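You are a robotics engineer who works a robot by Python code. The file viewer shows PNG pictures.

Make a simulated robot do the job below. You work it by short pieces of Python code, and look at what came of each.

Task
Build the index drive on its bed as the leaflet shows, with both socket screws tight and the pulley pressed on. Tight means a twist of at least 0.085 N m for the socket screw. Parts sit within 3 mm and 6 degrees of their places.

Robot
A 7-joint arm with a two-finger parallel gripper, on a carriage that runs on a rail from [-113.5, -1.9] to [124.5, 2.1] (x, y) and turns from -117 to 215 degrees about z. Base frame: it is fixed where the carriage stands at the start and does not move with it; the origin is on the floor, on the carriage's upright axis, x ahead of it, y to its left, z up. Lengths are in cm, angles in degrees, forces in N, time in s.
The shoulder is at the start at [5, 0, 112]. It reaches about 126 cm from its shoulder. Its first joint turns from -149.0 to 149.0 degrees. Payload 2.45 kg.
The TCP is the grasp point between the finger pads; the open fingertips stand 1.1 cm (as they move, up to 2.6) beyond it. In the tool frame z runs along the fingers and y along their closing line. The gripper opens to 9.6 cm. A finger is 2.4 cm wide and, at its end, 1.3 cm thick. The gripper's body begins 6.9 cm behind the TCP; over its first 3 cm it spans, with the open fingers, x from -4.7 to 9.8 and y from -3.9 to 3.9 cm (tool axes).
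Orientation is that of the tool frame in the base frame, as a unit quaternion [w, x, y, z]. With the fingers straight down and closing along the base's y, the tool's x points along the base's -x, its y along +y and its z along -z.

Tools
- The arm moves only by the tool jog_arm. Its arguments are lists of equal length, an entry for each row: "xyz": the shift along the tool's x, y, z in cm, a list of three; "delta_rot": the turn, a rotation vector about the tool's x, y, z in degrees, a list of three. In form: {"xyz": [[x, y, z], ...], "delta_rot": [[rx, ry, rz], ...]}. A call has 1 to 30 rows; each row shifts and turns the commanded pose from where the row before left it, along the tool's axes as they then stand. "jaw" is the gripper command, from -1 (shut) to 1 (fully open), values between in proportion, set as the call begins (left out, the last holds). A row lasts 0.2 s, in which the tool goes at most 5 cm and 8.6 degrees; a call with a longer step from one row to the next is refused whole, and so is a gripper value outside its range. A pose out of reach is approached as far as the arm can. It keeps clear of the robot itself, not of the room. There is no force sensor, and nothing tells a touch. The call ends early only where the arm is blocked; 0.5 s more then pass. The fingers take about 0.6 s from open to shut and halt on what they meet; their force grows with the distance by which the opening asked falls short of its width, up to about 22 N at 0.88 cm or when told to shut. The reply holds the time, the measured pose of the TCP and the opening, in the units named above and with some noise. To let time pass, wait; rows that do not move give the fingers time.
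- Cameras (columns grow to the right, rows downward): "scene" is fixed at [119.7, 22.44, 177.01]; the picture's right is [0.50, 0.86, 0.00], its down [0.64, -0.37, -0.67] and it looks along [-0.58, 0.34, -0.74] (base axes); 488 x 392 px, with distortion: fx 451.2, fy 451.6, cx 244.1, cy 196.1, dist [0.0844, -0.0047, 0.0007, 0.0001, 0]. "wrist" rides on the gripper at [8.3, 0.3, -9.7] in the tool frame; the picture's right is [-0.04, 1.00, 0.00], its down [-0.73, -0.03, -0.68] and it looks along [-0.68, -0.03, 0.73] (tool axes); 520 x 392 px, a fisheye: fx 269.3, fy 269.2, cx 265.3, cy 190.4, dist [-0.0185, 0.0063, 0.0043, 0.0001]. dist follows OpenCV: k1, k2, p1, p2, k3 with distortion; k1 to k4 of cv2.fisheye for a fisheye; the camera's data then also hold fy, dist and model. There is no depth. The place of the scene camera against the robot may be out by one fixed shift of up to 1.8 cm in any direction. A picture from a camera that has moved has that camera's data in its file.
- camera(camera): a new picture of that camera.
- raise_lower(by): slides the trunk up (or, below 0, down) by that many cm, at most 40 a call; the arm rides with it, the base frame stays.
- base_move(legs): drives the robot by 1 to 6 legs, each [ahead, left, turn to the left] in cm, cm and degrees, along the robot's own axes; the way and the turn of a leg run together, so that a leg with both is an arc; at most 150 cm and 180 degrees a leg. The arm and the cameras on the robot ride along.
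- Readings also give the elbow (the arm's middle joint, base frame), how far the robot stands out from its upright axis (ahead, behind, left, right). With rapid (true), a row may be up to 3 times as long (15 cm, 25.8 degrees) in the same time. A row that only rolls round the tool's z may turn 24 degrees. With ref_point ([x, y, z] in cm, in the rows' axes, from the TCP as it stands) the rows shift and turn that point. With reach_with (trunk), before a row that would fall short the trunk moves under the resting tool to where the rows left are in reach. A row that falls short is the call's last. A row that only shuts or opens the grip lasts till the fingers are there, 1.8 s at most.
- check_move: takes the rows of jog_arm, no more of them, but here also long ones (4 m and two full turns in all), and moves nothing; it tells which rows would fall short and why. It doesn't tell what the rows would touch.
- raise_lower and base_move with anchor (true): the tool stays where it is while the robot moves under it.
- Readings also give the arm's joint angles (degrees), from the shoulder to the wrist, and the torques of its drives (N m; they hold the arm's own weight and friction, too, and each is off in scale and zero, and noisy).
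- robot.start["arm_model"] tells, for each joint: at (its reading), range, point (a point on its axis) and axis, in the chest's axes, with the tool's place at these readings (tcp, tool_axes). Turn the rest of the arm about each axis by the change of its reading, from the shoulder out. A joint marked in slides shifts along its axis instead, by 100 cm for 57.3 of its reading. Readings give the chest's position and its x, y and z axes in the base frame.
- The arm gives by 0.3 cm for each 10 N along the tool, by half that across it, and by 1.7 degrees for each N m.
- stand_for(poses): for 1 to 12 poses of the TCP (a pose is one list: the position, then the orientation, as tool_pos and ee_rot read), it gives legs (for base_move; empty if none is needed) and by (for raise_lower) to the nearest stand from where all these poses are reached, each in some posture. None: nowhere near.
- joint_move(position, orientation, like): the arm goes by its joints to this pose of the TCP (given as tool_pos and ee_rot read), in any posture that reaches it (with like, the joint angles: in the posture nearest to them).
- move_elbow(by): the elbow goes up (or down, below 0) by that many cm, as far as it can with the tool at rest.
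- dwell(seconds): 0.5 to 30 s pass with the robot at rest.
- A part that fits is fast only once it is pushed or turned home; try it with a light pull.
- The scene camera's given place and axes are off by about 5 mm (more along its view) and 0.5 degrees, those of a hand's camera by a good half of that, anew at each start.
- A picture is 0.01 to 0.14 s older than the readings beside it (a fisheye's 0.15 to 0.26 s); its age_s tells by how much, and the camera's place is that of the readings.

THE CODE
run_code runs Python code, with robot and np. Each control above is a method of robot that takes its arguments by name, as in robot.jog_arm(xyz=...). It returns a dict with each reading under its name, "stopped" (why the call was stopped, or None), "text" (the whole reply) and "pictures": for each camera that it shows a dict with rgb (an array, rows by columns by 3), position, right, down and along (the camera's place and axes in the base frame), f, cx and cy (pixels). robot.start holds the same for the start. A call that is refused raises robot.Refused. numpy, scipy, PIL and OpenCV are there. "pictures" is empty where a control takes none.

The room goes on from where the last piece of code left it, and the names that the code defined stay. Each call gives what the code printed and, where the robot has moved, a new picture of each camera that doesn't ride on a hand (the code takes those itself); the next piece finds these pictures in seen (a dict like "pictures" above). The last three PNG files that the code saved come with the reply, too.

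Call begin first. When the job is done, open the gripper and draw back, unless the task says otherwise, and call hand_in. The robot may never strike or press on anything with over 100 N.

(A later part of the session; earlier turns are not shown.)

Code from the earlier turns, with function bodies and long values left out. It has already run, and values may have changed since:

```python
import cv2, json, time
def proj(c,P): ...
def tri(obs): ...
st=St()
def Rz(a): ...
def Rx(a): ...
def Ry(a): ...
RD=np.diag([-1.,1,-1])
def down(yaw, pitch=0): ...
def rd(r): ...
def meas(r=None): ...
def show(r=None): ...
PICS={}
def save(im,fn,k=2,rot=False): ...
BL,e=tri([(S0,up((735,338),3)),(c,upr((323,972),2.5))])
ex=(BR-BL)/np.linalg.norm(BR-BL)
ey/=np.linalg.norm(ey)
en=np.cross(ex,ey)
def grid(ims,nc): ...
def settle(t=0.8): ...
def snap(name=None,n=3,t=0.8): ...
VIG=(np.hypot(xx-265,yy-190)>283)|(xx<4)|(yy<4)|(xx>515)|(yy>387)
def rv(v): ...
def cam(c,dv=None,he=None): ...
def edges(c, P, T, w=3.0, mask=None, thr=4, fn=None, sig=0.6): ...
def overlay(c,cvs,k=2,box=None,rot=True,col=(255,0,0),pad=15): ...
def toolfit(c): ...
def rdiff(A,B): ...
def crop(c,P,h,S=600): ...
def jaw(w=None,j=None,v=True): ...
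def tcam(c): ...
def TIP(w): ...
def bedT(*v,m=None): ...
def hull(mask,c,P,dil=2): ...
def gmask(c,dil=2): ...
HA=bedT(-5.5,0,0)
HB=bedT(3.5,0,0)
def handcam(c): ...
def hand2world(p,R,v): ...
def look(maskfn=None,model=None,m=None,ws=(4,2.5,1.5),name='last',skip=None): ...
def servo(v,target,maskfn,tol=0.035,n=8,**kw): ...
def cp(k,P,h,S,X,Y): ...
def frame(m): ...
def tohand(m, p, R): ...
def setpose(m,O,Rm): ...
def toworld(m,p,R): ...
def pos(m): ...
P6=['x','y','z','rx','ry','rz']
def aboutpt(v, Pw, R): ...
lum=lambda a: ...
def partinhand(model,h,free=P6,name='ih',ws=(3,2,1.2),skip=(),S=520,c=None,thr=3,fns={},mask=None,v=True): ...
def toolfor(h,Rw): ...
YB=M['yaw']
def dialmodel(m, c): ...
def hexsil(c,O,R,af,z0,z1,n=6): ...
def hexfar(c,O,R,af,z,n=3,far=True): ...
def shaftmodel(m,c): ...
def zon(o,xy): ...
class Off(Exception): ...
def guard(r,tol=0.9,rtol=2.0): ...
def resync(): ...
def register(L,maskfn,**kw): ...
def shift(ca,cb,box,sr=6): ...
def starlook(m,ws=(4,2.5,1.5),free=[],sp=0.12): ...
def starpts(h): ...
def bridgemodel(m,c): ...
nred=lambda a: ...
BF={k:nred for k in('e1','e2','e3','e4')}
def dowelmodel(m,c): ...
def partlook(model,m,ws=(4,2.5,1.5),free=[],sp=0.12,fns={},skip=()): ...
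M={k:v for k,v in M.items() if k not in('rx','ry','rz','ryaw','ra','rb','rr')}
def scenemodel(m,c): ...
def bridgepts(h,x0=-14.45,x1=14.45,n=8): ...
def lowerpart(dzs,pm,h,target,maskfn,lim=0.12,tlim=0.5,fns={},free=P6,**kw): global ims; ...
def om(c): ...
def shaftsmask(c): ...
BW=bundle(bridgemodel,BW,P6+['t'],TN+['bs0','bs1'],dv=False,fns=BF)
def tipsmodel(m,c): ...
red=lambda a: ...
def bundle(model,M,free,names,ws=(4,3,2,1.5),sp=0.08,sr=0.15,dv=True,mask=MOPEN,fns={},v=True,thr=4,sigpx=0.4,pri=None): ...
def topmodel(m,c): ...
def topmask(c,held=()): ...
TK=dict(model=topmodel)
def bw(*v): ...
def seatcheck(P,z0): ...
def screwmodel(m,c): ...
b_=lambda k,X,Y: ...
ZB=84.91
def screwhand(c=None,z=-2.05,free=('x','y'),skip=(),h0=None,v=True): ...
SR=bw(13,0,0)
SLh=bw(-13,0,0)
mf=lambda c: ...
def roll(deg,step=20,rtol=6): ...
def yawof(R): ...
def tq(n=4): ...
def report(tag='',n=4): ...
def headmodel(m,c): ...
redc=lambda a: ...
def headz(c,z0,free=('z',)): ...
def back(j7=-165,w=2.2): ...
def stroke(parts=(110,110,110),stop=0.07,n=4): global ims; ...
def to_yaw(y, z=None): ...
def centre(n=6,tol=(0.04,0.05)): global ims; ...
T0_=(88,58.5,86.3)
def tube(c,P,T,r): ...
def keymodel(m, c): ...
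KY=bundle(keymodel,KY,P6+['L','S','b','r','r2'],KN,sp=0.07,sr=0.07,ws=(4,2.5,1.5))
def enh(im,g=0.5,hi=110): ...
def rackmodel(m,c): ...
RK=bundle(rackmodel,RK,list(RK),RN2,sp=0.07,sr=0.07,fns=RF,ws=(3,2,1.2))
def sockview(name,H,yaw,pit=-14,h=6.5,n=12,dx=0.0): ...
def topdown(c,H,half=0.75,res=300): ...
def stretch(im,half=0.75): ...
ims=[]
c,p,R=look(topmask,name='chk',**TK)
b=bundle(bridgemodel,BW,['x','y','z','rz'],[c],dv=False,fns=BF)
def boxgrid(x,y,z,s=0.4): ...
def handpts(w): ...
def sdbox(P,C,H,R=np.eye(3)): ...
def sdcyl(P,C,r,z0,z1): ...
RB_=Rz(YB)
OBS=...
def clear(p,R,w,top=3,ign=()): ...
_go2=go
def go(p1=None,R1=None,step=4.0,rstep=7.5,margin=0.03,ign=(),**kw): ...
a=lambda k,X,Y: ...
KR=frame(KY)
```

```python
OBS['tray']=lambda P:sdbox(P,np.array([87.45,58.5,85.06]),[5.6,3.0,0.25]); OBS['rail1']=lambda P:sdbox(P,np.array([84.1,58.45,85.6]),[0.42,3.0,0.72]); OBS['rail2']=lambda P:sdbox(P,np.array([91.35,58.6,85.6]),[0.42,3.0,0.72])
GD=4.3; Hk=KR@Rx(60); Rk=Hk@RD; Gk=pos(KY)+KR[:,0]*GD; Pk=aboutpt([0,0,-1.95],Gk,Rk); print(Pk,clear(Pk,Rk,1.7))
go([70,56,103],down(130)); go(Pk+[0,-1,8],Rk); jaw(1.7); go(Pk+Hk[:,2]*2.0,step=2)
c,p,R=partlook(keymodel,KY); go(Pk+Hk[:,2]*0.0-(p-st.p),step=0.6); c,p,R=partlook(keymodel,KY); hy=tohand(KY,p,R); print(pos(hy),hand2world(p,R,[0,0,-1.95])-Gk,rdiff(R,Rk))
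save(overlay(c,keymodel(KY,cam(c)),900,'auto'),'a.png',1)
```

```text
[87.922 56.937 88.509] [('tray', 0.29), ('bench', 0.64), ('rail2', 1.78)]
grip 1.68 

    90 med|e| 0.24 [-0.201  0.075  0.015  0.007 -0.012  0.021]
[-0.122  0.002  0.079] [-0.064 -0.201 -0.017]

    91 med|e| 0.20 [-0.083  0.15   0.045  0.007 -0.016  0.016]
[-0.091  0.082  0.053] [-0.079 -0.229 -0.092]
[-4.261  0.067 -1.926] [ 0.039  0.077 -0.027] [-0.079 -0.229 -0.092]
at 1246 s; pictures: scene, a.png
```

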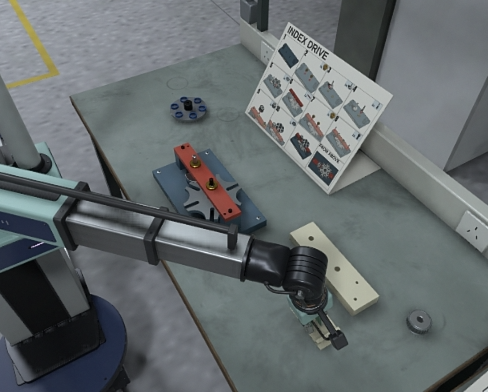

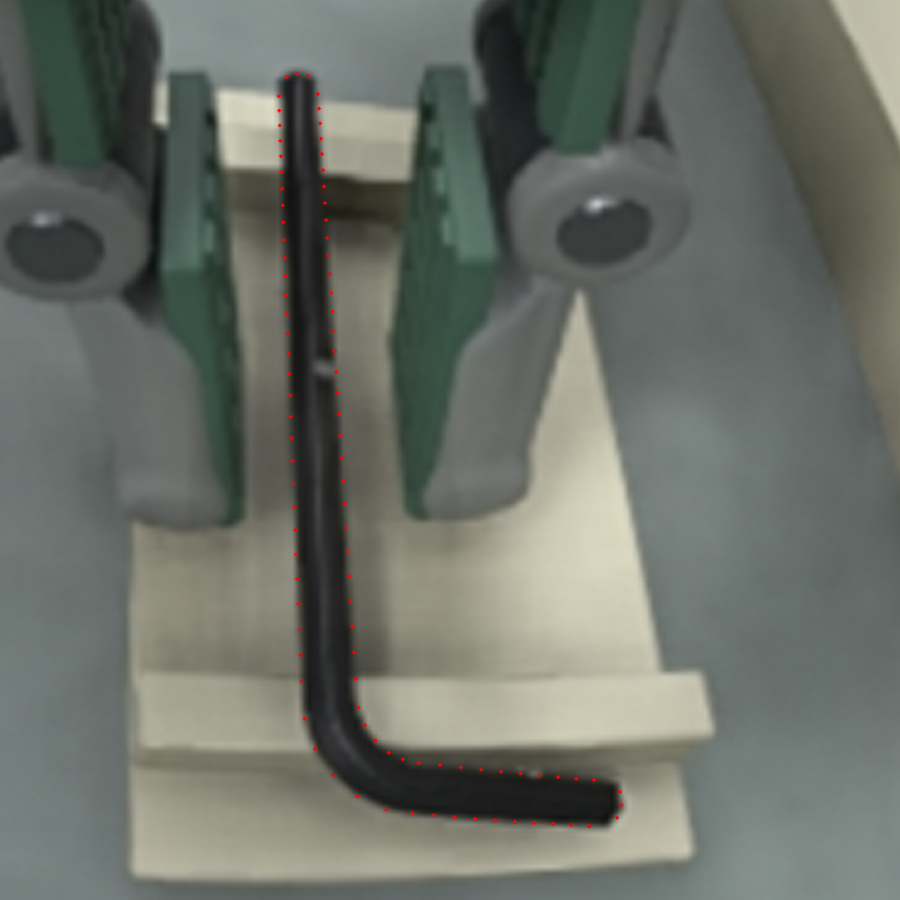

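```python
KEYPOSE=(st.p.copy(),st.R.copy()); KEYREF=c
go(st.p+Hk[:,1]*0.06); jaw(0.9); jaw(j=-1); ims=[]; hy['y']=0
hy=partinhand(keymodel,hy,S=700); go(st.p+[0,0,2.5],step=0.6); hy=partinhand(keymodel,hy,S=700,ws=(4,2.5,1.5)); print(frame(hy))
save(grid(ims,2),'a.png',1)
```

```text
grip 0.97 
grip 0.5 
x=-4.321(0.014) y=0.016(0.008) z=-1.948(0.070) rx=-60.546(0.483) ry=-0.392(0.278) rz=-0.120(0.228)
    57 med|e| 0.18 
x=-4.317(0.014) y=0.016(0.009) z=-1.976(0.064) rx=-60.515(0.444) ry=-0.529(0.257) rz=-0.163(0.205)
    59 med|e| 0.12 
[[ 1.     0.007 -0.008]
 [ 0.003  0.492  0.87 ]
 [ 0.01  -0.87   0.492]]
at 1251 s; pictures: scene, a.png
```

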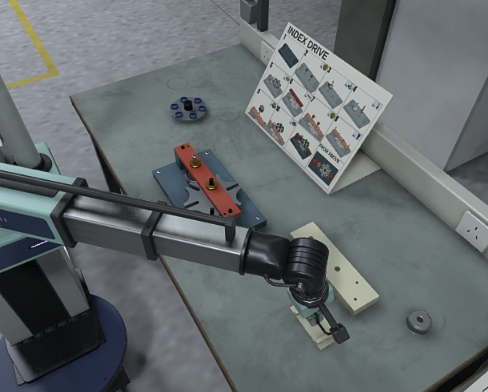

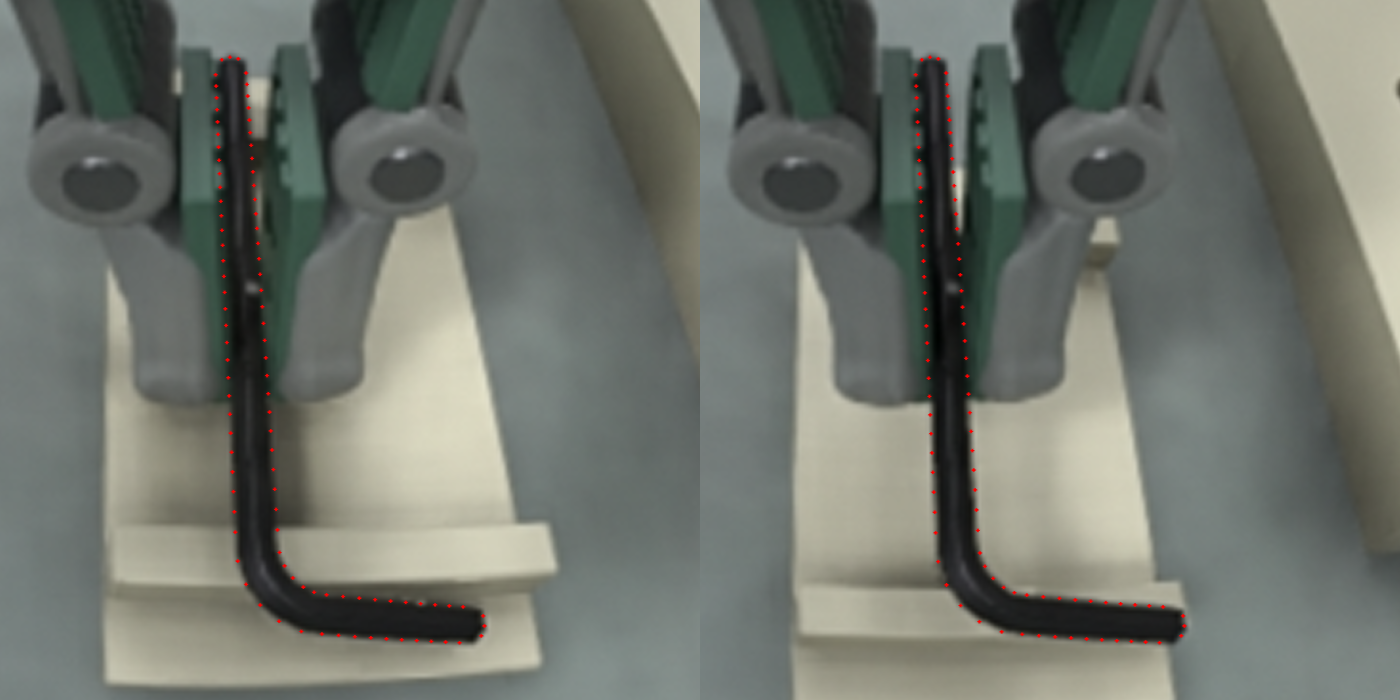

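```python
hy=setpose(hy,np.array([-4.315,0.01,-1.94]),rv([0,-0.35,-0.05])@Rx(-60.3))
ims=[]; hy=partinhand(keymodel,hy,P6,S=700,c=dict(PICS['ih']),ws=(1.5,)) if False else hy
def keytip(h): return pos(h)-frame(h)[:,2]*h['S']
go(st.p+[0,0,8]); go([91,63,98],down(150)); go(R1=down(60)); go(R1=down(0))
R1=toolfor(hy,Rz(YB)); v=keytip(hy); HR=pos(RK)
print(clear(aboutpt(v,HR+[0,0,-2.6],R1),R1,1.6))
go(aboutpt(v,HR+[0,0,7],R1),R1,rstep=5); go(aboutpt(v,HR+[0,0,1.5],R1),step=2,v=True)
def keypts(h): return [pos(h)+boxgrid((-0.3,h['L']),(-0.3,0.3),(-0.3,0.3),20)@frame(h).T,pos(h)+boxgrid((-0.3,0.3),(-0.3,0.3),(-h['S'],0),20)@frame(h).T,pos(h)+boxgrid((0,0.8),(-0.3,0.3),(-0.8,0),20)@frame(h).T]
def keymask(c,h=None):
    m=gmask(c); hc=handcam(c)
    for P in keypts(h or hy): hull(m,hc,P,2)
    return m
def rlook(maskfn=None,ws=(4,2.5,1.5),name='last',**kw):
    c=snap(name,t=0.6); c['mask']=(maskfn or keymask)(c); bundle(rackmodel,RK,[],[c],ws=ws,sp=0.15,sr=0.07,v=False,fns={'h1':lum,'h2':lum,'h3':lum,'h4':lum}); p,R=toolfit(c); return c,p,R
c,p,R=rlook(); print(hand2world(p,R,v)-HR,st.sd,c['dv']); ims=[]; h_=partinhand(keymodel,hy,S=700,c=dict(c)); print(keytip(h_)-v)
cv=rackmodel(RK,cam(c)); cv.update({'k'+k:x for k,x in keymodel(toworld(hy,p,R),cam(c)).items()}); save(overlay(c,cv,2.5),'a.png',1)
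```

```text
[('rack', 1.11), ('bench', 1.23), ('rail2', 1.83)]
t 1263.4 pos [92.68 66.37 93.36] err [0.023 0.021 0.022] rerr [-0.04 -0.21 -0.16] grip 0.5 J [-39.1, 83.9, 8.3, 8.3, 57.5, -54.3, 15.0]  
[-0.069 -0.076  1.46 ] [0.013 0.022 0.025 0.066 0.067 0.065] [-0.134 -0.023 -0.011 -0.005  0.008  0.004]
x=-4.328(0.014) y=0.025(0.008) z=-1.932(0.063) rx=-60.270(0.441) ry=-0.398(0.253) rz=-0.136(0.202)
    59 med|e| 0.15 
[-0.001  0.016  0.007]
at 1264 s; pictures: scene, a.png
```

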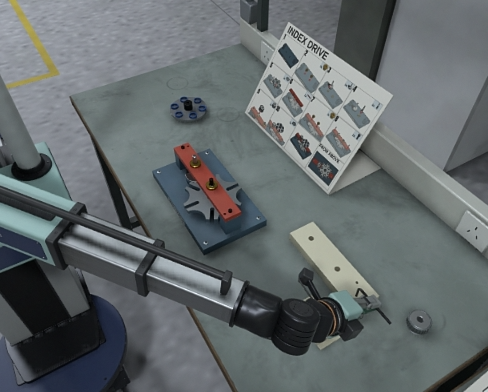

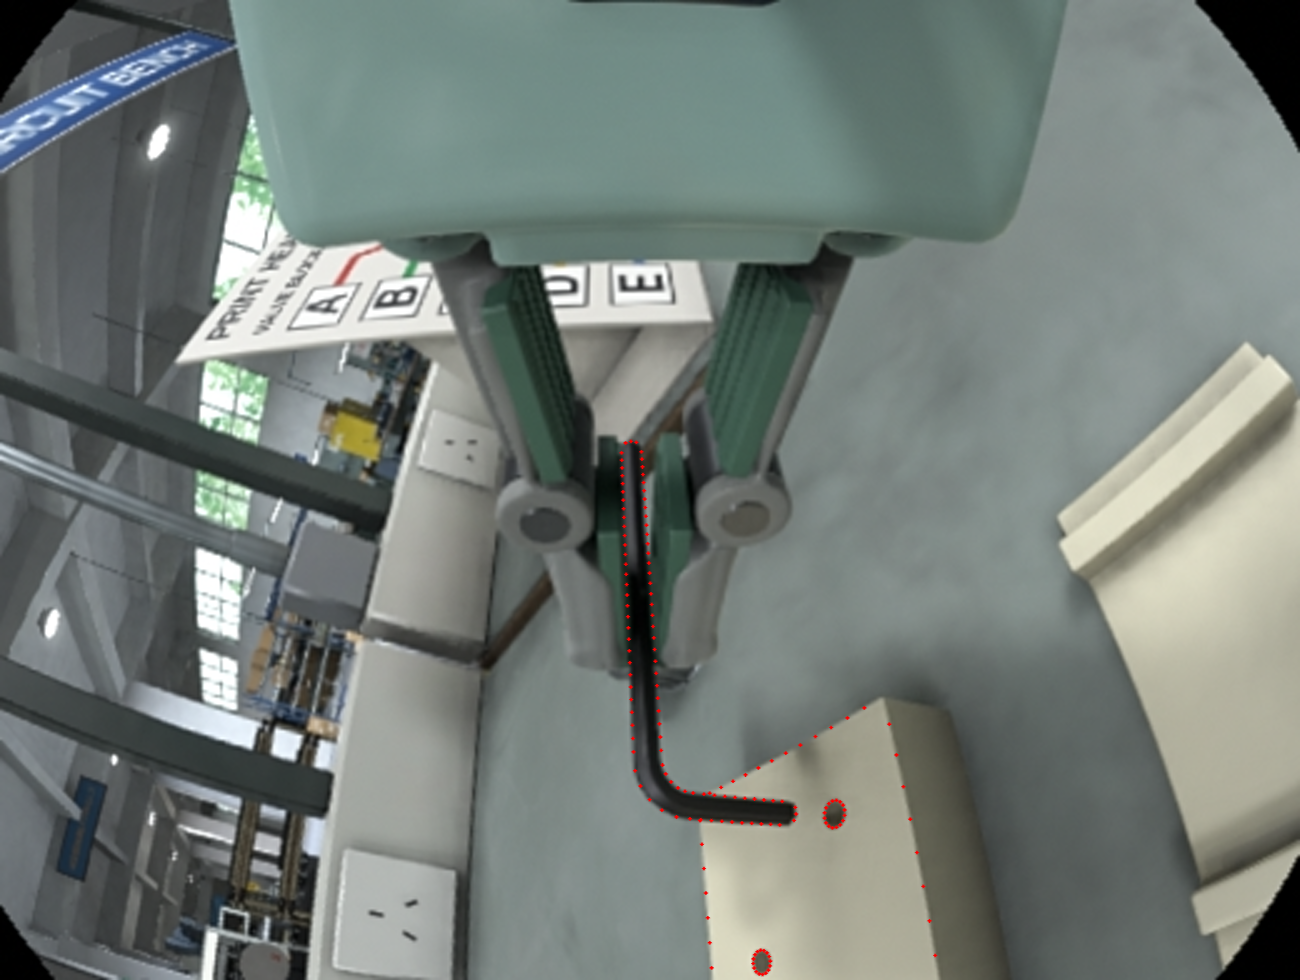

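```python
RKW=dict(model=rackmodel,m=RK)
def lowerkey(dzs,target,maskfn,lim=0.1,slim=0.06,fns={},**kw):
    global ims
    c,p,R=look(maskfn,**kw); off=p[2]-st.p[2]; T0=st.last['joint torques'][1]; cr=c
    hc=handcam(c); ub=proj(hc,pos(hy)+frame(hy)@[0.3,0,-0.4]); box=(ub[0]-13,ub[1]-13,ub[0]+13,ub[1]+13)
    for dz in dzs:
        go(st.p-[0,0,dz],step=0.3); c,p,R=look(maskfn,**kw); lag=p[2]-st.p[2]-off; s=shift(cr,c,box)
        print('  down %.2f'%dz,hand2world(p,R,keytip(hy))-target,'lag %.3f'%lag,'bend shift px',s,'T2',st.last['joint torques'][1])
        if lag>lim or np.hypot(*s[0])*0.05>slim: print('  contact'); break
    return c,p,R
servo(v,HR+[0,0,0.22],keymask,tol=0.02,n=12,**RKW)
c,p,R=lowerkey([0.15,0.1,0.1,0.1,0.1,0.15],HR,keymask,**RKW)
save(crop(c,HR+[0,0,1],45,700),'a.png',1)
```

```text
servo err [-0.07  -0.075  1.253] tilt [49.77  1.1 ]
  servo err [-0.062 -0.063  0.038] tilt [49.78  1.07]
  servo err [-0.006  0.032  0.027] tilt [49.77  1.06]
  servo err [ 0.023 -0.059  0.007] tilt [49.76  1.12]
  servo err [ 0.042 -0.063  0.002] tilt [49.76  1.12]
  servo err [ 0.009  0.024 -0.005] tilt [49.74  1.09]
  servo err [0.021 0.03  0.039] tilt [49.76  1.08]
  servo err [ 0.007  0.024 -0.008] tilt [49.76  1.03]
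  servo err [ 0.034  0.044 -0.023] tilt [49.76  1.03]
  servo err [ 0.018  0.005 -0.005] tilt [49.76  1.03]
  down 0.15 [0.026 0.014 0.025] lag -0.044 bend shift px (array([0.25 , 0.125]), 0.983) T2 26.22
  down 0.10 [ 0.017  0.007 -0.068] lag -0.040 bend shift px (array([0.125, 0.125]), 0.968) T2 26.04
  down 0.10 [ 0.014  0.004 -0.171] lag -0.038 bend shift px (array([0., 0.]), 0.955) T2 26.22
  down 0.10 [ 0.027  0.03  -0.299] lag -0.075 bend shift px (array([0., 0.]), 0.946) T2 25.99
  down 0.10 [ 0.021  0.011 -0.393] lag -0.066 bend shift px (array([-0.125,  0.   ]), 0.936) T2 25.53
  down 0.15 [ 0.019  0.008 -0.497] lag -0.020 bend shift px (array([-0.25 , -0.125]), 0.933) T2 25.87
at 1285 s; pictures: scene, a.png
```

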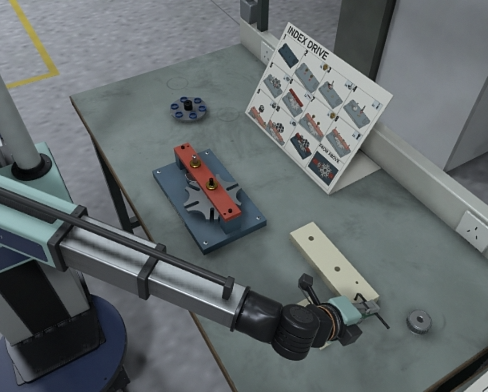

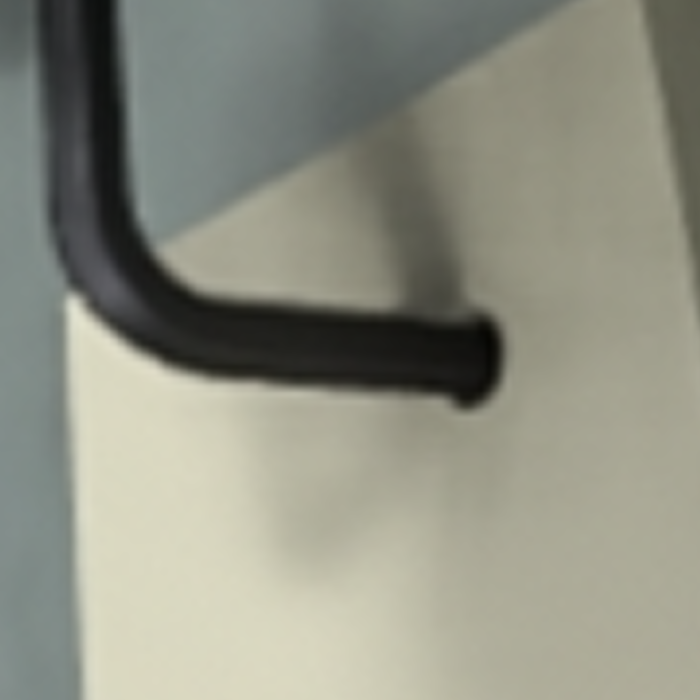

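```python
c,p,R=lowerkey([0.3,0.4,0.4,0.3,0.3,0.2],HR,keymask,lim=0.12,**RKW)
RACKPOSE=(st.p.copy(),st.R.copy(),p,R)
jaw(0.9); jaw(1.5); c=snap(); ims=[]; h_=partinhand(keymodel,hy,S=700,c=dict(c),ws=(6,4,2,1.2),skip=('short','se'))
save(crop(c,HR+[2,0,1],90,800),'a.png',1)
```

```text
down 0.30 [ 0.016 -0.001 -0.802] lag 0.002 bend shift px (array([0., 0.]), 0.98) T2 26.39
  down 0.40 [ 0.019  0.001 -1.231] lag -0.030 bend shift px (array([0., 0.]), 0.971) T2 25.45
  down 0.40 [ 0.02   0.013 -1.562] lag 0.039 bend shift px (array([0.125, 0.   ]), 0.96) T2 25.47
  down 0.30 [ 0.012  0.004 -1.857] lag 0.046 bend shift px (array([0., 0.]), 0.925) T2 25.45
  down 0.30 [ 0.012  0.006 -2.17 ] lag 0.024 bend shift px (array([-0.25 , -0.125]), 0.916) T2 25.36
  down 0.20 [ 0.01  -0.006 -2.368] lag 0.026 bend shift px (array([0.125, 0.25 ]), 0.898) T2 25.79
grip 0.99 
grip 1.46 
x=-4.156(0.095) y=-0.152(0.016) z=-2.516(0.271) rx=-67.923(12.779) ry=1.864(2.111) rz=3.166(2.083)
    68 med|e| 0.14
at 1296 s; pictures: scene, a.png
```

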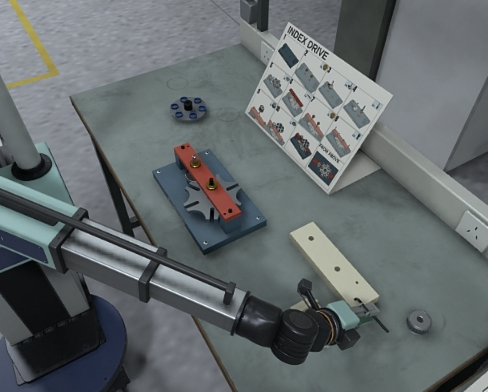

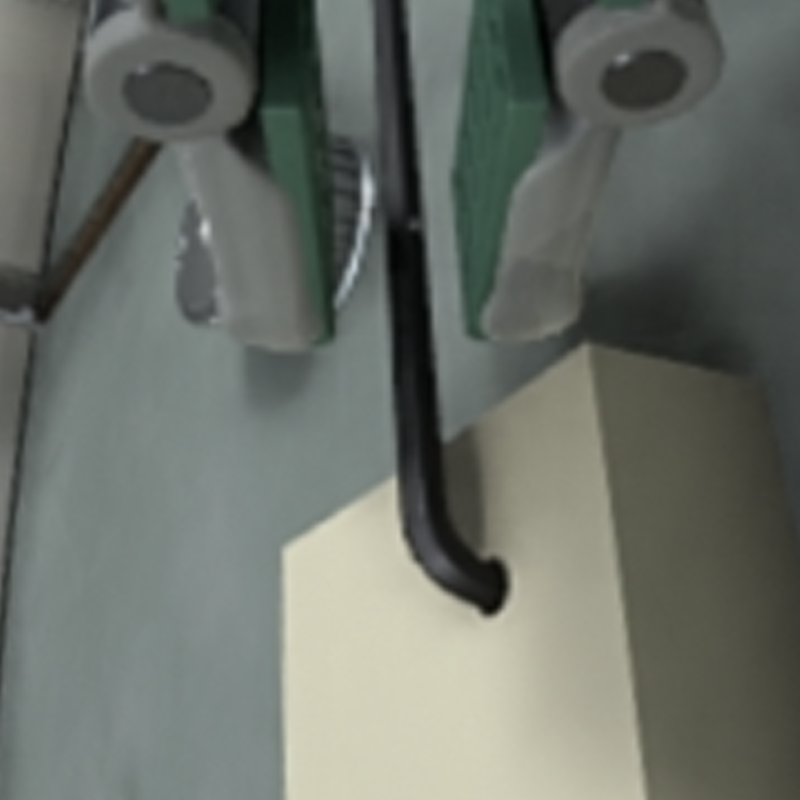

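```python
go(st.p-st.R[:,2]*4,step=1.5); go(st.p+[0,0,5]); go([90,66,97],down(0),rstep=6); jaw(6)
KR2=setpose(KY,HR+[0,0,0.75],Rz(YB+2)@Ry(2)); KN2=[]
def rackkeymask(c):
    m=gmask(c); cc=cam(c)
    for P in keypts(KR2): hull(m,cc,P,5)
    return m
for i,(pp,yaw,pit) in enumerate([((91,66,93),90,10),((92,68,93),160,0),((89,68,93),10,0)]):
    go([pp[0],pp[1],95],down(yaw,pit)) if i<2 else (go([90,67,95],down(90)),go([pp[0],pp[1],95],down(yaw,pit)))
    go(pp); c,p,R=rlook(rackkeymask,name='kr%d'%i); c['mask']=gmask(c); c['skip']=('short','se'); KN2.append('kr%d'%i)
def keyrack(m,c):
    # short arm pinned in the hole: free height, heading and droop
    Rm=Rz(m['yaw'])@Ry(m['droop'])@Rx(m['roll']); O=HR+[m['dx'],m['dy'],m['h']]; return keymodel(setpose(KY,O,Rm),c)
KP=dict(yaw=YB+2,droop=2,roll=0,dx=0.03,dy=0,h=0.75)
KP=bundle(keyrack,KP,['yaw','droop','dx','dy','h'],KN2,dv=False,ws=(6,4,2,1.2))
save(grid([overlay(k,keyrack(KP,cam(k)),520,'auto') for k in KN2],3),'a.png',1)
```

```text
grip 6.02 
yaw=4.565(0.071) droop=1.754(0.201) dx=0.102(0.013) dy=0.090(0.006) h=0.741(0.016)
   kr0 49 med|e| 0.19 
   kr1 69 med|e| 0.16 
   kr2 72 med|e| 0.15
at 1317 s; pictures: scene, a.png
```

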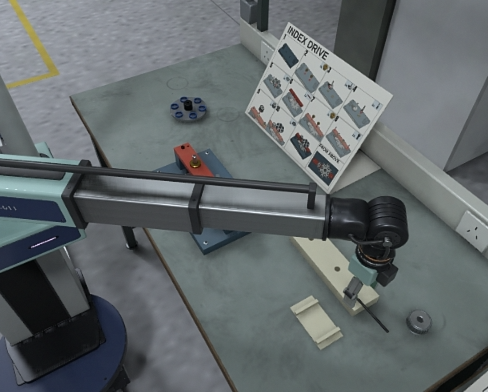

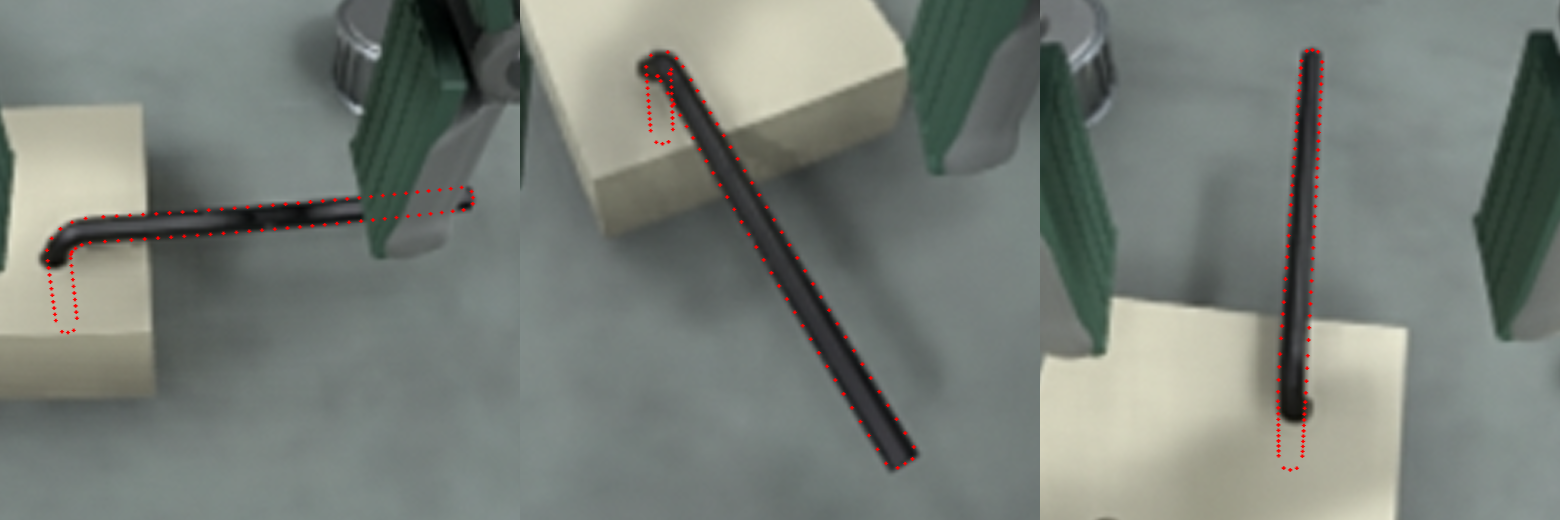

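```python
KR2=setpose(KY,HR+[KP['dx'],KP['dy'],KP['h']],Rz(KP['yaw'])@Ry(2.0))
Rg=down(KP['yaw'],-2); Pg=aboutpt([-0.03,0,-1.97],pos(KR2),Rg); print(clear(Pg,Rg,1.6))
go(Pg+[0,0,3],Rg,step=2); jaw(1.7); go(Pg+[0,0,0.8],step=1)
for i in range(6):
    c,p,R=rlook(rackkeymask); h_=tohand(KR2,p,R); print(pos(h_),p-st.p)
    e=pos(h_)-[-0.03,0,-1.97]
    if np.abs(e).max()<0.05: break
    go(st.p+R@RD@(e*(1 if i==0 else 0.7)),step=0.4,margin=-0.05)
save(overlay(c,keymodel(KR2,cam(c)),900,'auto'),'a.png',1)
```

```text
[('rack', 0.1), ('bench', 2.78), ('rail2', 4.77)]
grip 1.66 
[-0.012  0.072 -2.697] [ 0.01  -0.063 -0.073]
[-0.049  0.061 -2.021] [ 0.031 -0.124 -0.022]
[-0.01  -0.036 -2.041] [ 0.005 -0.071  0.034]
[-0.021 -0.042 -1.949] [-0.003 -0.044 -0.008]
at 1324 s; pictures: scene, a.png
```

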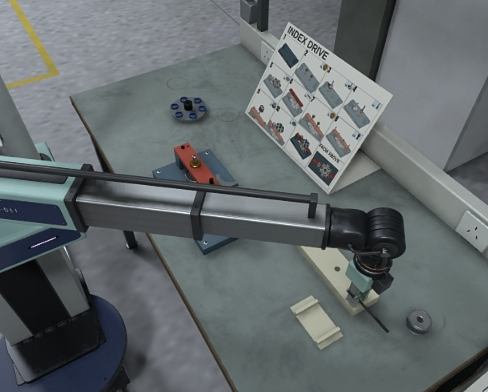

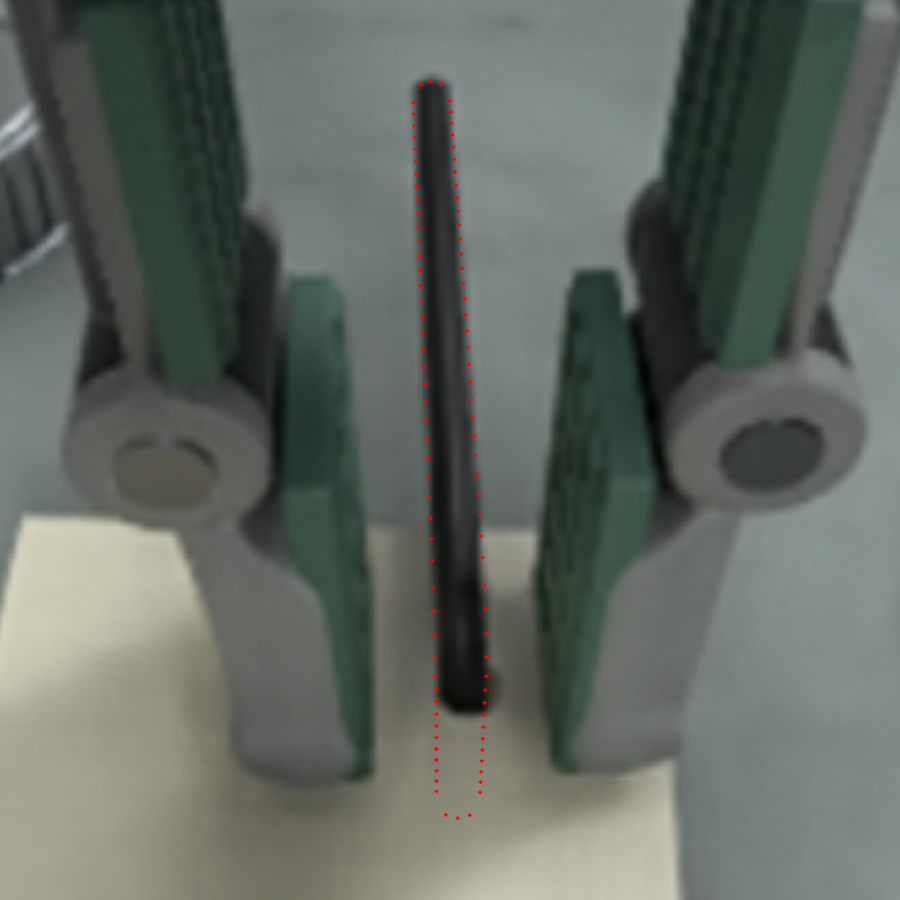

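```python
hy1=dict(hy)
go(st.p+st.R@RD@[-0.02,-0.08,0.0],margin=-0.05); jaw(0.9); jaw(j=-1); c,p,R=rlook(rackkeymask); RACKPOSE2=(st.p.copy(),st.R.copy(),p,R); print(p-HR); ims=[]
hy=setpose(KY,np.array([-0.02,0,-1.95]),np.eye(3)); h_=partinhand(keymodel,hy,['x','y','ry','rz'],S=600,c=dict(c),skip=('short','se'))
go(st.p+[0.03,0,1.5],step=0.3,margin=-0.05); go(st.p+[0,0,2.2],step=0.5); c=snap('kh')
def keyhand(c,h,free=('x','z','ry','rx')):
    m=np.zeros((392,520),np.uint8); m[VIG]=1; tc=tcam(c)
    for s in(-1,1): hull(m,tc,[(x,s*y,z) for x in(-1.15,1.15) for y in(0.3,1.3) for z in(2.55,-1.3)],1)
    return partinhand(keymodel,h,list(free),S=600,c=dict(c),mask=m)
h_=keyhand(c,hy); print(keytip(h_)); h_=keyhand(c,hy,('x','ry','rx')); print(keytip(h_))
save(grid(ims,3),'a.png',0.85)
```

```text
grip 0.92 
grip 0.5 
[0.125 0.058 2.715]
x=1.252(0.575) y=-0.000(0.012) ry=4.844(2.338) rz=-0.074(0.149)
    49 med|e| 0.10 
x=0.104(0.036) z=-2.500(0.172) ry=-3.473(1.078) rx=-0.250(0.222)
    60 med|e| 0.14 
[ 0.305 -0.014 -5.8  ]
x=0.008(0.026) ry=-0.245(0.224) rx=0.178(0.204)
    57 med|e| 0.19 
[ 0.022  0.01  -5.257]
at 1332 s; pictures: scene, a.png
```

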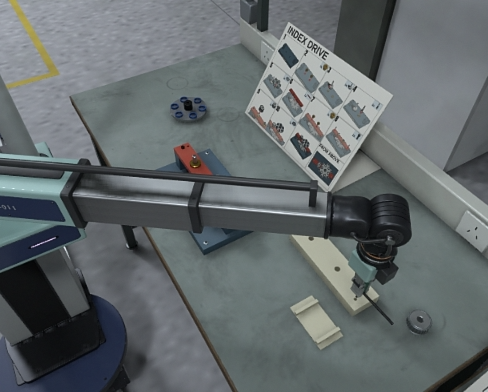

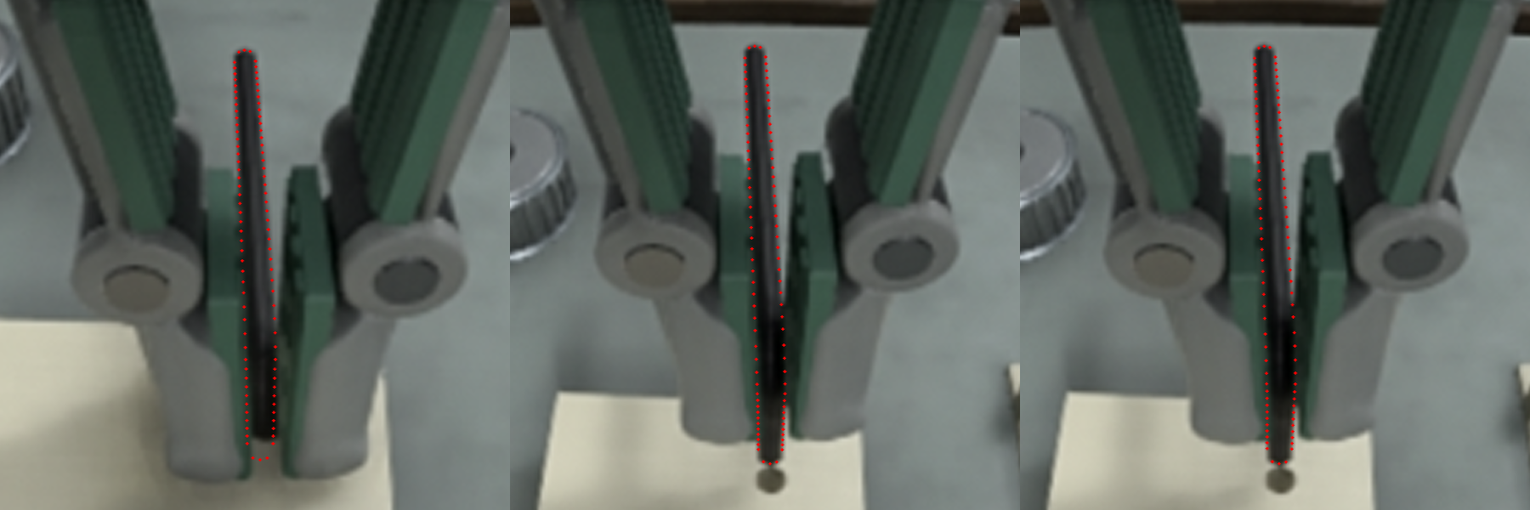

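```python
hy=setpose(KY,np.array([0.0,0.003,-1.97]),Ry(-0.2)@Rx(0.15)); v=keytip(hy); print(v); KREF=c
SRc=np.array([57.565,53.985,94.14]); SLc=np.array([31.552,53.45,94.14])
kmf=lambda c:topmask(c,keypts(hy))
go([st.p[0],st.p[1],103]); go([72,60,103],down(60)); R1=toolfor(hy,Rz(117)); go(aboutpt(v,SRc+[0,0,3.5],R1),R1); go(aboutpt(v,SRc+[0,0,1.0],R1),step=1.5)
ims=[]; c=snap(); h_=keyhand(c,hy,('x','ry','rx')); print(keytip(h_))
c,p,R=servo(v,SRc+[0,0,0.22],kmf,tol=0.02,n=12,**TK); print(st.sd,yawof(R))
save(overlay(c,topmodel(M,cam(c)),2),'a.png',1); save(grid([ims[0],enh(crop(c,SRc+[0,0,0.3],25,600),0.7,200)],2),'b.png',1)
```

```text
[ 0.012  0.012 -5.277]
x=-0.139(0.027) ry=-0.901(0.253) rx=0.051(0.195)
    57 med|e| 0.30 
[-0.087  0.006 -5.276]
  servo err [0.063 0.032 0.806] tilt [-0.34 -0.56]
  servo err [0.063 0.026 0.029] tilt [-0.37 -0.6 ]
  servo err [ 0.009 -0.059 -0.022] tilt [-0.28 -0.57]
  servo err [-0.051 -0.022 -0.05 ] tilt [-0.34 -0.59]
  servo err [-0.06  -0.035 -0.072] tilt [-0.33 -0.57]
  servo err [-0.027 -0.059 -0.034] tilt [-0.33 -0.59]
  servo err [-0.006 -0.03   0.008] tilt [-0.27 -0.58]
  servo err [-0.009 -0.02  -0.02 ] tilt [-0.27 -0.58]
  servo err [-0.014 -0.033  0.047] tilt [-0.27 -0.58]
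  servo err [0.028 0.054 0.036] tilt [-0.29 -0.58]
  servo err [0.033 0.062 0.025] tilt [-0.28 -0.58]
  servo err [-0.001  0.019 -0.03 ] tilt [-0.32 -0.6 ]
[0.009 0.012 0.021 0.05  0.046 0.031] 116.68168128720589
at 1355 s; pictures: scene, a.png, b.png
```

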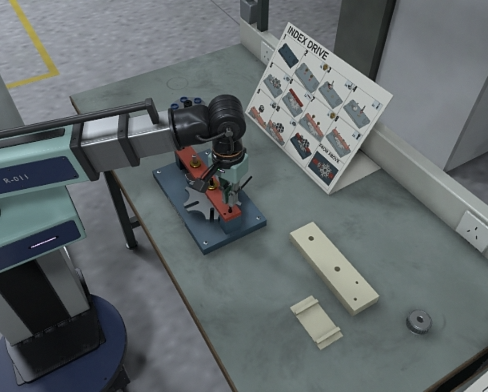

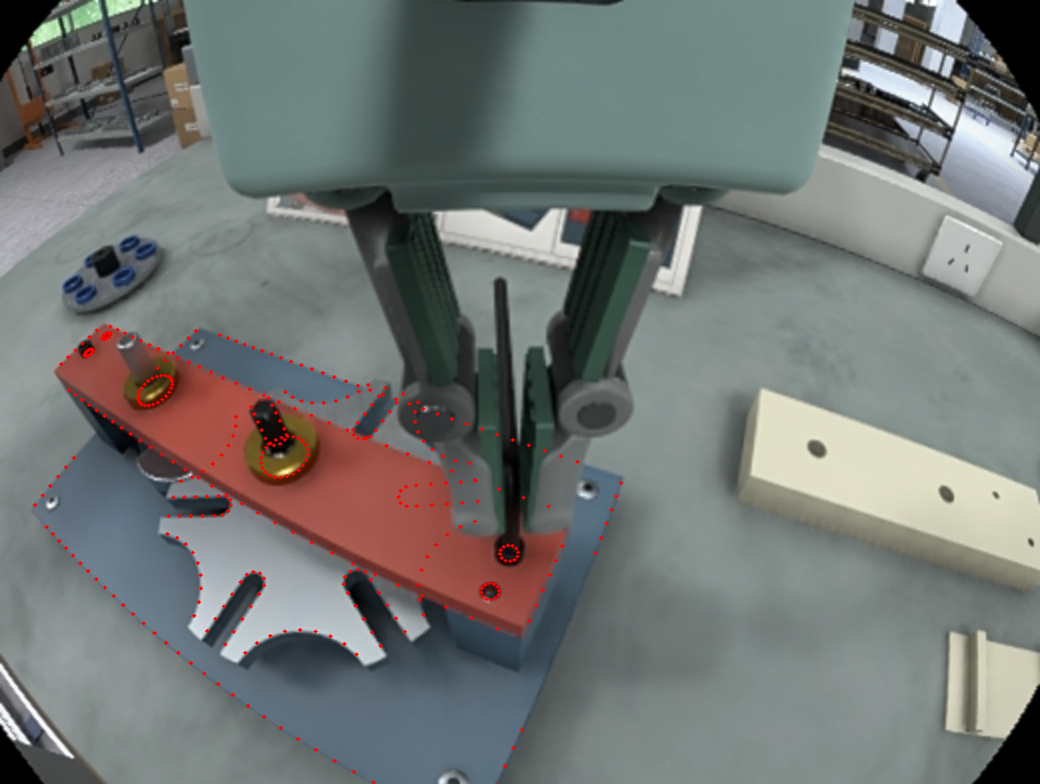

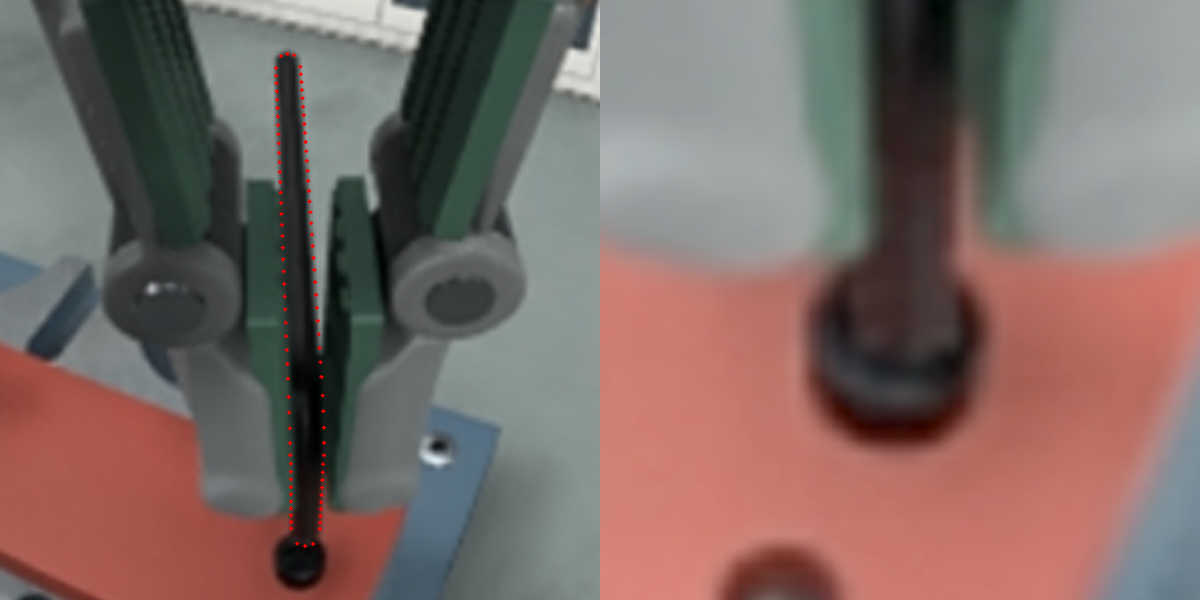

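```python
def endpos(c):
    # image row of the long arm's far end: shows any pivoting of the key in the grip
    hc=handcam(c); m=keymodel(hy,hc)['le']; q,n,ok=edges(hc,*m,4,None,2); return float(((q-proj(hc,m[0]))*n).sum(1)[1])
def lowerkey2(dzs,target,lim=0.1):
    c,p,R=look(kmf,**TK); off=p[2]-st.p[2]; print('end px',round(endpos(c),2),'ref',round(endpos(KREF),2))
    for dz in dzs:
        go(st.p-[0,0,dz],step=0.3); c,p,R=look(kmf,**TK); lag=p[2]-st.p[2]-off
        print('  down %.2f'%dz,hand2world(p,R,v)-target,'lag %.3f'%lag,'end px %.2f'%endpos(c),'T2 %.1f'%tq(2)[1])
        if lag>lim: print('  contact'); break
    return c,p,R
c,p,R=lowerkey2([0.15,0.1,0.1,0.1,0.1,0.1,0.1,0.1],SRc)
save(enh(crop(c,SRc+[0,0,0.3],25,600),0.7,200),'b.png',1)
```

```text
end px -0.47 ref -0.54
  down 0.15 [0.006 0.012 0.08 ] lag 0.038 end px -0.48 T2 19.9
  down 0.10 [ 0.003 -0.014  0.007] lag 0.065 end px -0.46 T2 19.2
  down 0.10 [-0.014 -0.043 -0.18 ] lag -0.022 end px -0.45 T2 19.3
  down 0.10 [-0.014 -0.042 -0.182] lag 0.075 end px -0.44 T2 19.7
  down 0.10 [-0.018 -0.043 -0.265] lag 0.093 end px -0.44 T2 18.9
  down 0.10 [-0.004 -0.043 -0.258] lag 0.200 end px -0.32 T2 17.0
  contact
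at 1365 s; pictures: scene, b.png
```

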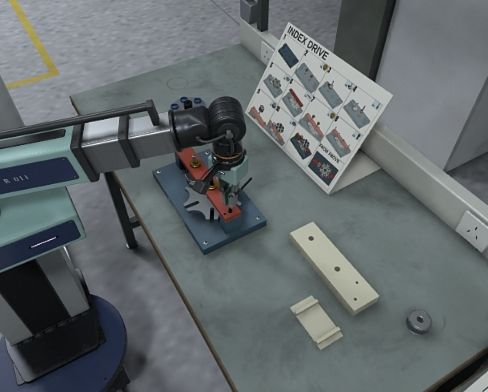

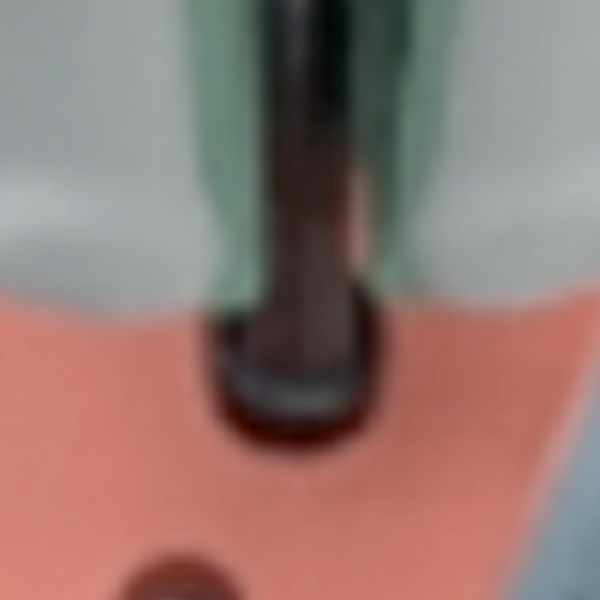

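```python
def t7(n=14):
    T=[settle(0.5)['joint torques'][6] for i in range(n)]; return float(np.mean(T))
def keyyaw(c):
    h=partinhand(keymodel,hy,['y','rz'],c=dict(c),skip=('short','se','bend','le'),v=False,ws=(6,3,1.5)); return h['rz']-hy['rz']
def tighten(target,goal=0.15,step=3,nmax=14,base=None):
    base=t7(24) if base is None else base; c,p,R=look(kmf,**TK); y0=yawof(R); print('base %.3f yaw %.2f'%(base,y0))
    for i in range(nmax):
        roll(step,step); T=t7(); c,p,R=look(kmf,**TK); ky=keyyaw(c)
        print('  turned %.1f key-in-hand %.2f twist %.3f'%(y0-yawof(R),ky,T-base),hand2world(p,R,v)-target,'end %.2f'%endpos(c),'grip',st.last['grip_width'])
        if T-base>goal or abs(ky)>4: break
        if T-base>0.6*goal: step=min(step,2)
    return base,c
base,c=tighten(SRc)
```

```text
base -0.204 yaw 116.63
  turned 2.5 key-in-hand 0.05 twist -0.014 [-0.015 -0.01  -0.279] end 0.08 grip 0.5
  turned 5.5 key-in-hand 0.06 twist -0.001 [-0.02  -0.009 -0.291] end 0.33 grip 0.5
  turned 8.6 key-in-hand 0.09 twist 0.012 [-0.035 -0.003 -0.295] end 0.34 grip 0.5
  turned 11.6 key-in-hand 0.84 twist 0.062 [-0.023  0.004 -0.293] end 0.62 grip 0.5
  turned 14.4 key-in-hand 0.95 twist 0.015 [-0.024  0.01  -0.303] end 0.69 grip 0.5
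  turned 17.4 key-in-hand 1.02 twist 0.006 [-0.022  0.024 -0.336] end 0.65 grip 0.5
  turned 20.6 key-in-hand 1.18 twist 0.062 [-0.034  0.018 -0.343] end 0.49 grip 0.5
  turned 23.7 key-in-hand 1.27 twist 0.042 [-0.029  0.012 -0.353] end 0.46 grip 0.5
  turned 26.5 key-in-hand 1.37 twist 0.019 [-0.038  0.021 -0.367] end 0.50 grip 0.5
  turned 29.5 key-in-hand 1.44 twist 0.057 [-0.007  0.036 -0.376] end 0.61 grip 0.53
  turned 32.5 key-in-hand 1.58 twist 0.066 [-0.019  0.038 -0.38 ] end 0.54 grip 0.52
  turned 35.5 key-in-hand 1.51 twist 0.097 [-0.016  0.028 -0.366] end 0.52 grip 0.54
  turned 37.4 key-in-hand 1.52 twist 0.064 [ 0.005  0.038 -0.37 ] end 0.55 grip 0.51
  turned 39.6 key-in-hand 1.82 twist 0.061 [-0.006  0.029 -0.367] end 0.49 grip 0.52
at 1496 s; pictures: scene
```

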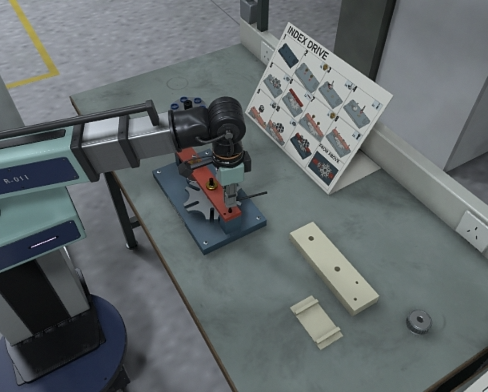

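```python
_,c=tighten(SRc,base=base,nmax=12,step=3)
save(grid([enh(crop(c,SRc+[0,0,0.3],25,600),0.7,200),overlay(handcam(c),keymodel(hy,handcam(c)),600,'auto')],2),'b.png',1)
```

```text
base -0.204 yaw 77.05
  turned 2.9 key-in-hand 1.92 twist 0.082 [-0.003  0.022 -0.365] end 0.42 grip 0.5
  turned 5.9 key-in-hand 1.66 twist 0.074 [ 0.015  0.026 -0.367] end 0.55 grip 0.53
  turned 8.8 key-in-hand 1.95 twist 0.092 [ 0.007  0.021 -0.366] end 0.57 grip 0.52
  turned 10.9 key-in-hand 2.39 twist 0.112 [ 0.004  0.014 -0.359] end -3.95 grip 0.54
  turned 12.8 key-in-hand 2.71 twist 0.118 [-0.001  0.014 -0.357] end -4.25 grip 0.54
  turned 14.9 key-in-hand 2.62 twist 0.124 [ 0.009  0.023 -0.367] end 1.41 grip 0.54
  turned 16.8 key-in-hand 2.72 twist 0.131 [ 0.007  0.03  -0.377] end 4.25 grip 0.54
  turned 18.7 key-in-hand 2.81 twist 0.103 [ 0.009  0.03  -0.382] end 4.25 grip 0.54
  turned 20.8 key-in-hand 2.83 twist 0.115 [ 0.007  0.03  -0.373] end 3.70 grip 0.57
  turned 22.6 key-in-hand -1.66 twist 0.131 [ 0.005  0.041 -0.4  ] end 1.66 grip 0.53
  turned 24.6 key-in-hand 3.40 twist 0.143 [ 0.009  0.046 -0.409] end -0.67 grip 0.54
  turned 26.8 key-in-hand 3.47 twist 0.145 [-0.01   0.04  -0.393] end -4.25 grip 0.53
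at 1597 s; pictures: scene, b.png
```

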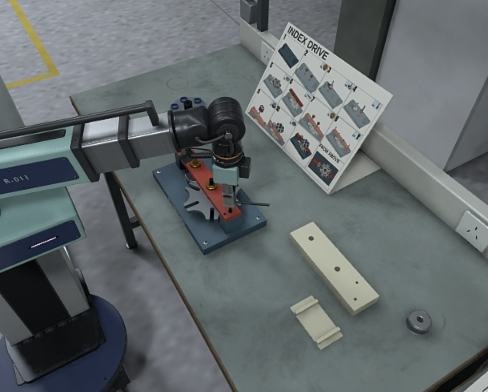

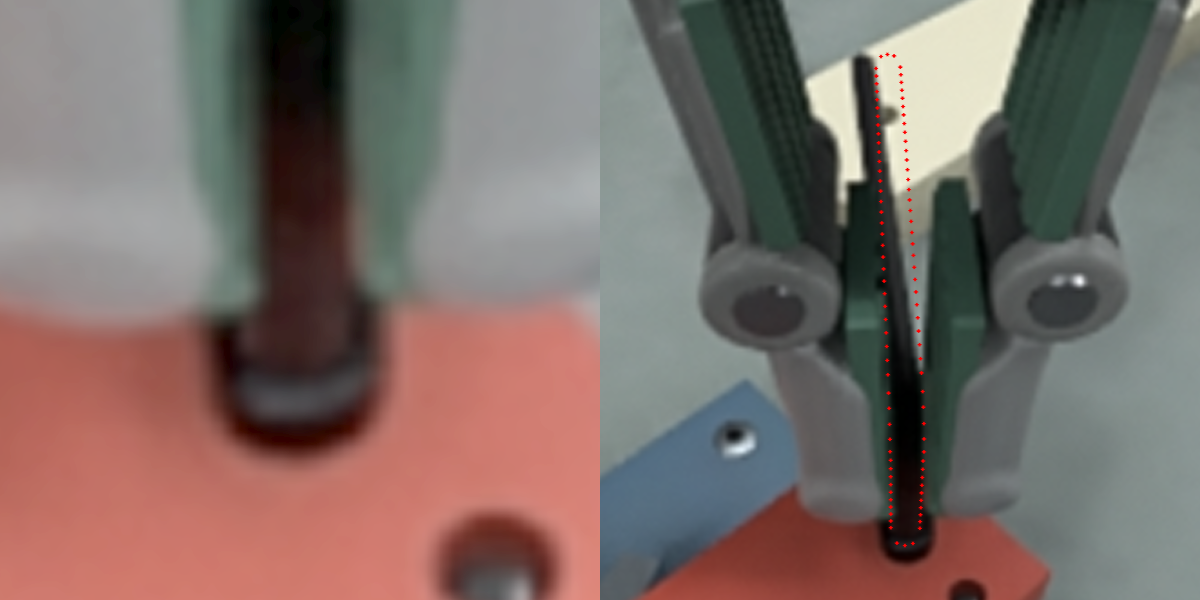

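```python
def keyyaw(c):
    best=None
    for z0 in(0,2,4,6):
        h0=dict(hy); h0['rz']+=z0; hc=handcam(c); P,T=keymodel(h0,hc)['long']; mid=(P[:30]+P[30:])[15:]/2; u=proj(hc,mid).astype(np.float32)
        s=cv2.remap(c['img'].mean(-1),u[None,:,0],u[None,:,1],cv2.INTER_LINEAR).mean()
        if best is None or s<best[0]: best=(s,h0)
    h=partinhand(keymodel,best[1],['rz'],c=dict(c),skip=('short','se','bend','le'),v=False,ws=(3,1.5)); return h['rz']-hy['rz']
def tighten(target,goal=0.175,step=3,nmax=14,base=None,n=14):
    base=t7(24) if base is None else base; c,p,R=look(kmf,**TK); y0=yawof(R); print('base %.3f yaw %.2f'%(base,y0)); prev=0
    for i in range(nmax):
        roll(step,step); T=t7(n); c,p,R=look(kmf,**TK); ky=keyyaw(c)
        print('  turned %.1f key-in-hand %.2f twist %.3f'%(y0-yawof(R),ky,T-base),hand2world(p,R,v)-target,'grip',st.last['grip_width'])
        if (T-base+prev)/2>goal or abs(ky)>6: break
        prev=T-base
    return base,c
_,c=tighten(SRc,base=base,goal=0.165,nmax=6,step=3,n=20)
for i in range(3):
    roll(-1.5,2); T=t7(20); c,p,R=look(kmf,**TK); print('back: yaw %.2f key-in-hand %.2f twist %.3f'%(yawof(R),keyyaw(c),T-base))
```

```text
base -0.204 yaw 50.21
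  turned 2.8 key-in-hand 3.33 twist 0.178 [-0.004  0.043 -0.391] grip 0.55
  turned 5.9 key-in-hand 3.31 twist 0.161 [-0.001  0.042 -0.403] grip 0.58
back: yaw 45.46 key-in-hand 2.29 twist 0.106
back: yaw 47.06 key-in-hand 1.27 twist 0.046
back: yaw 48.56 key-in-hand 0.75 twist 0.033
at 1655 s; pictures: scene
```

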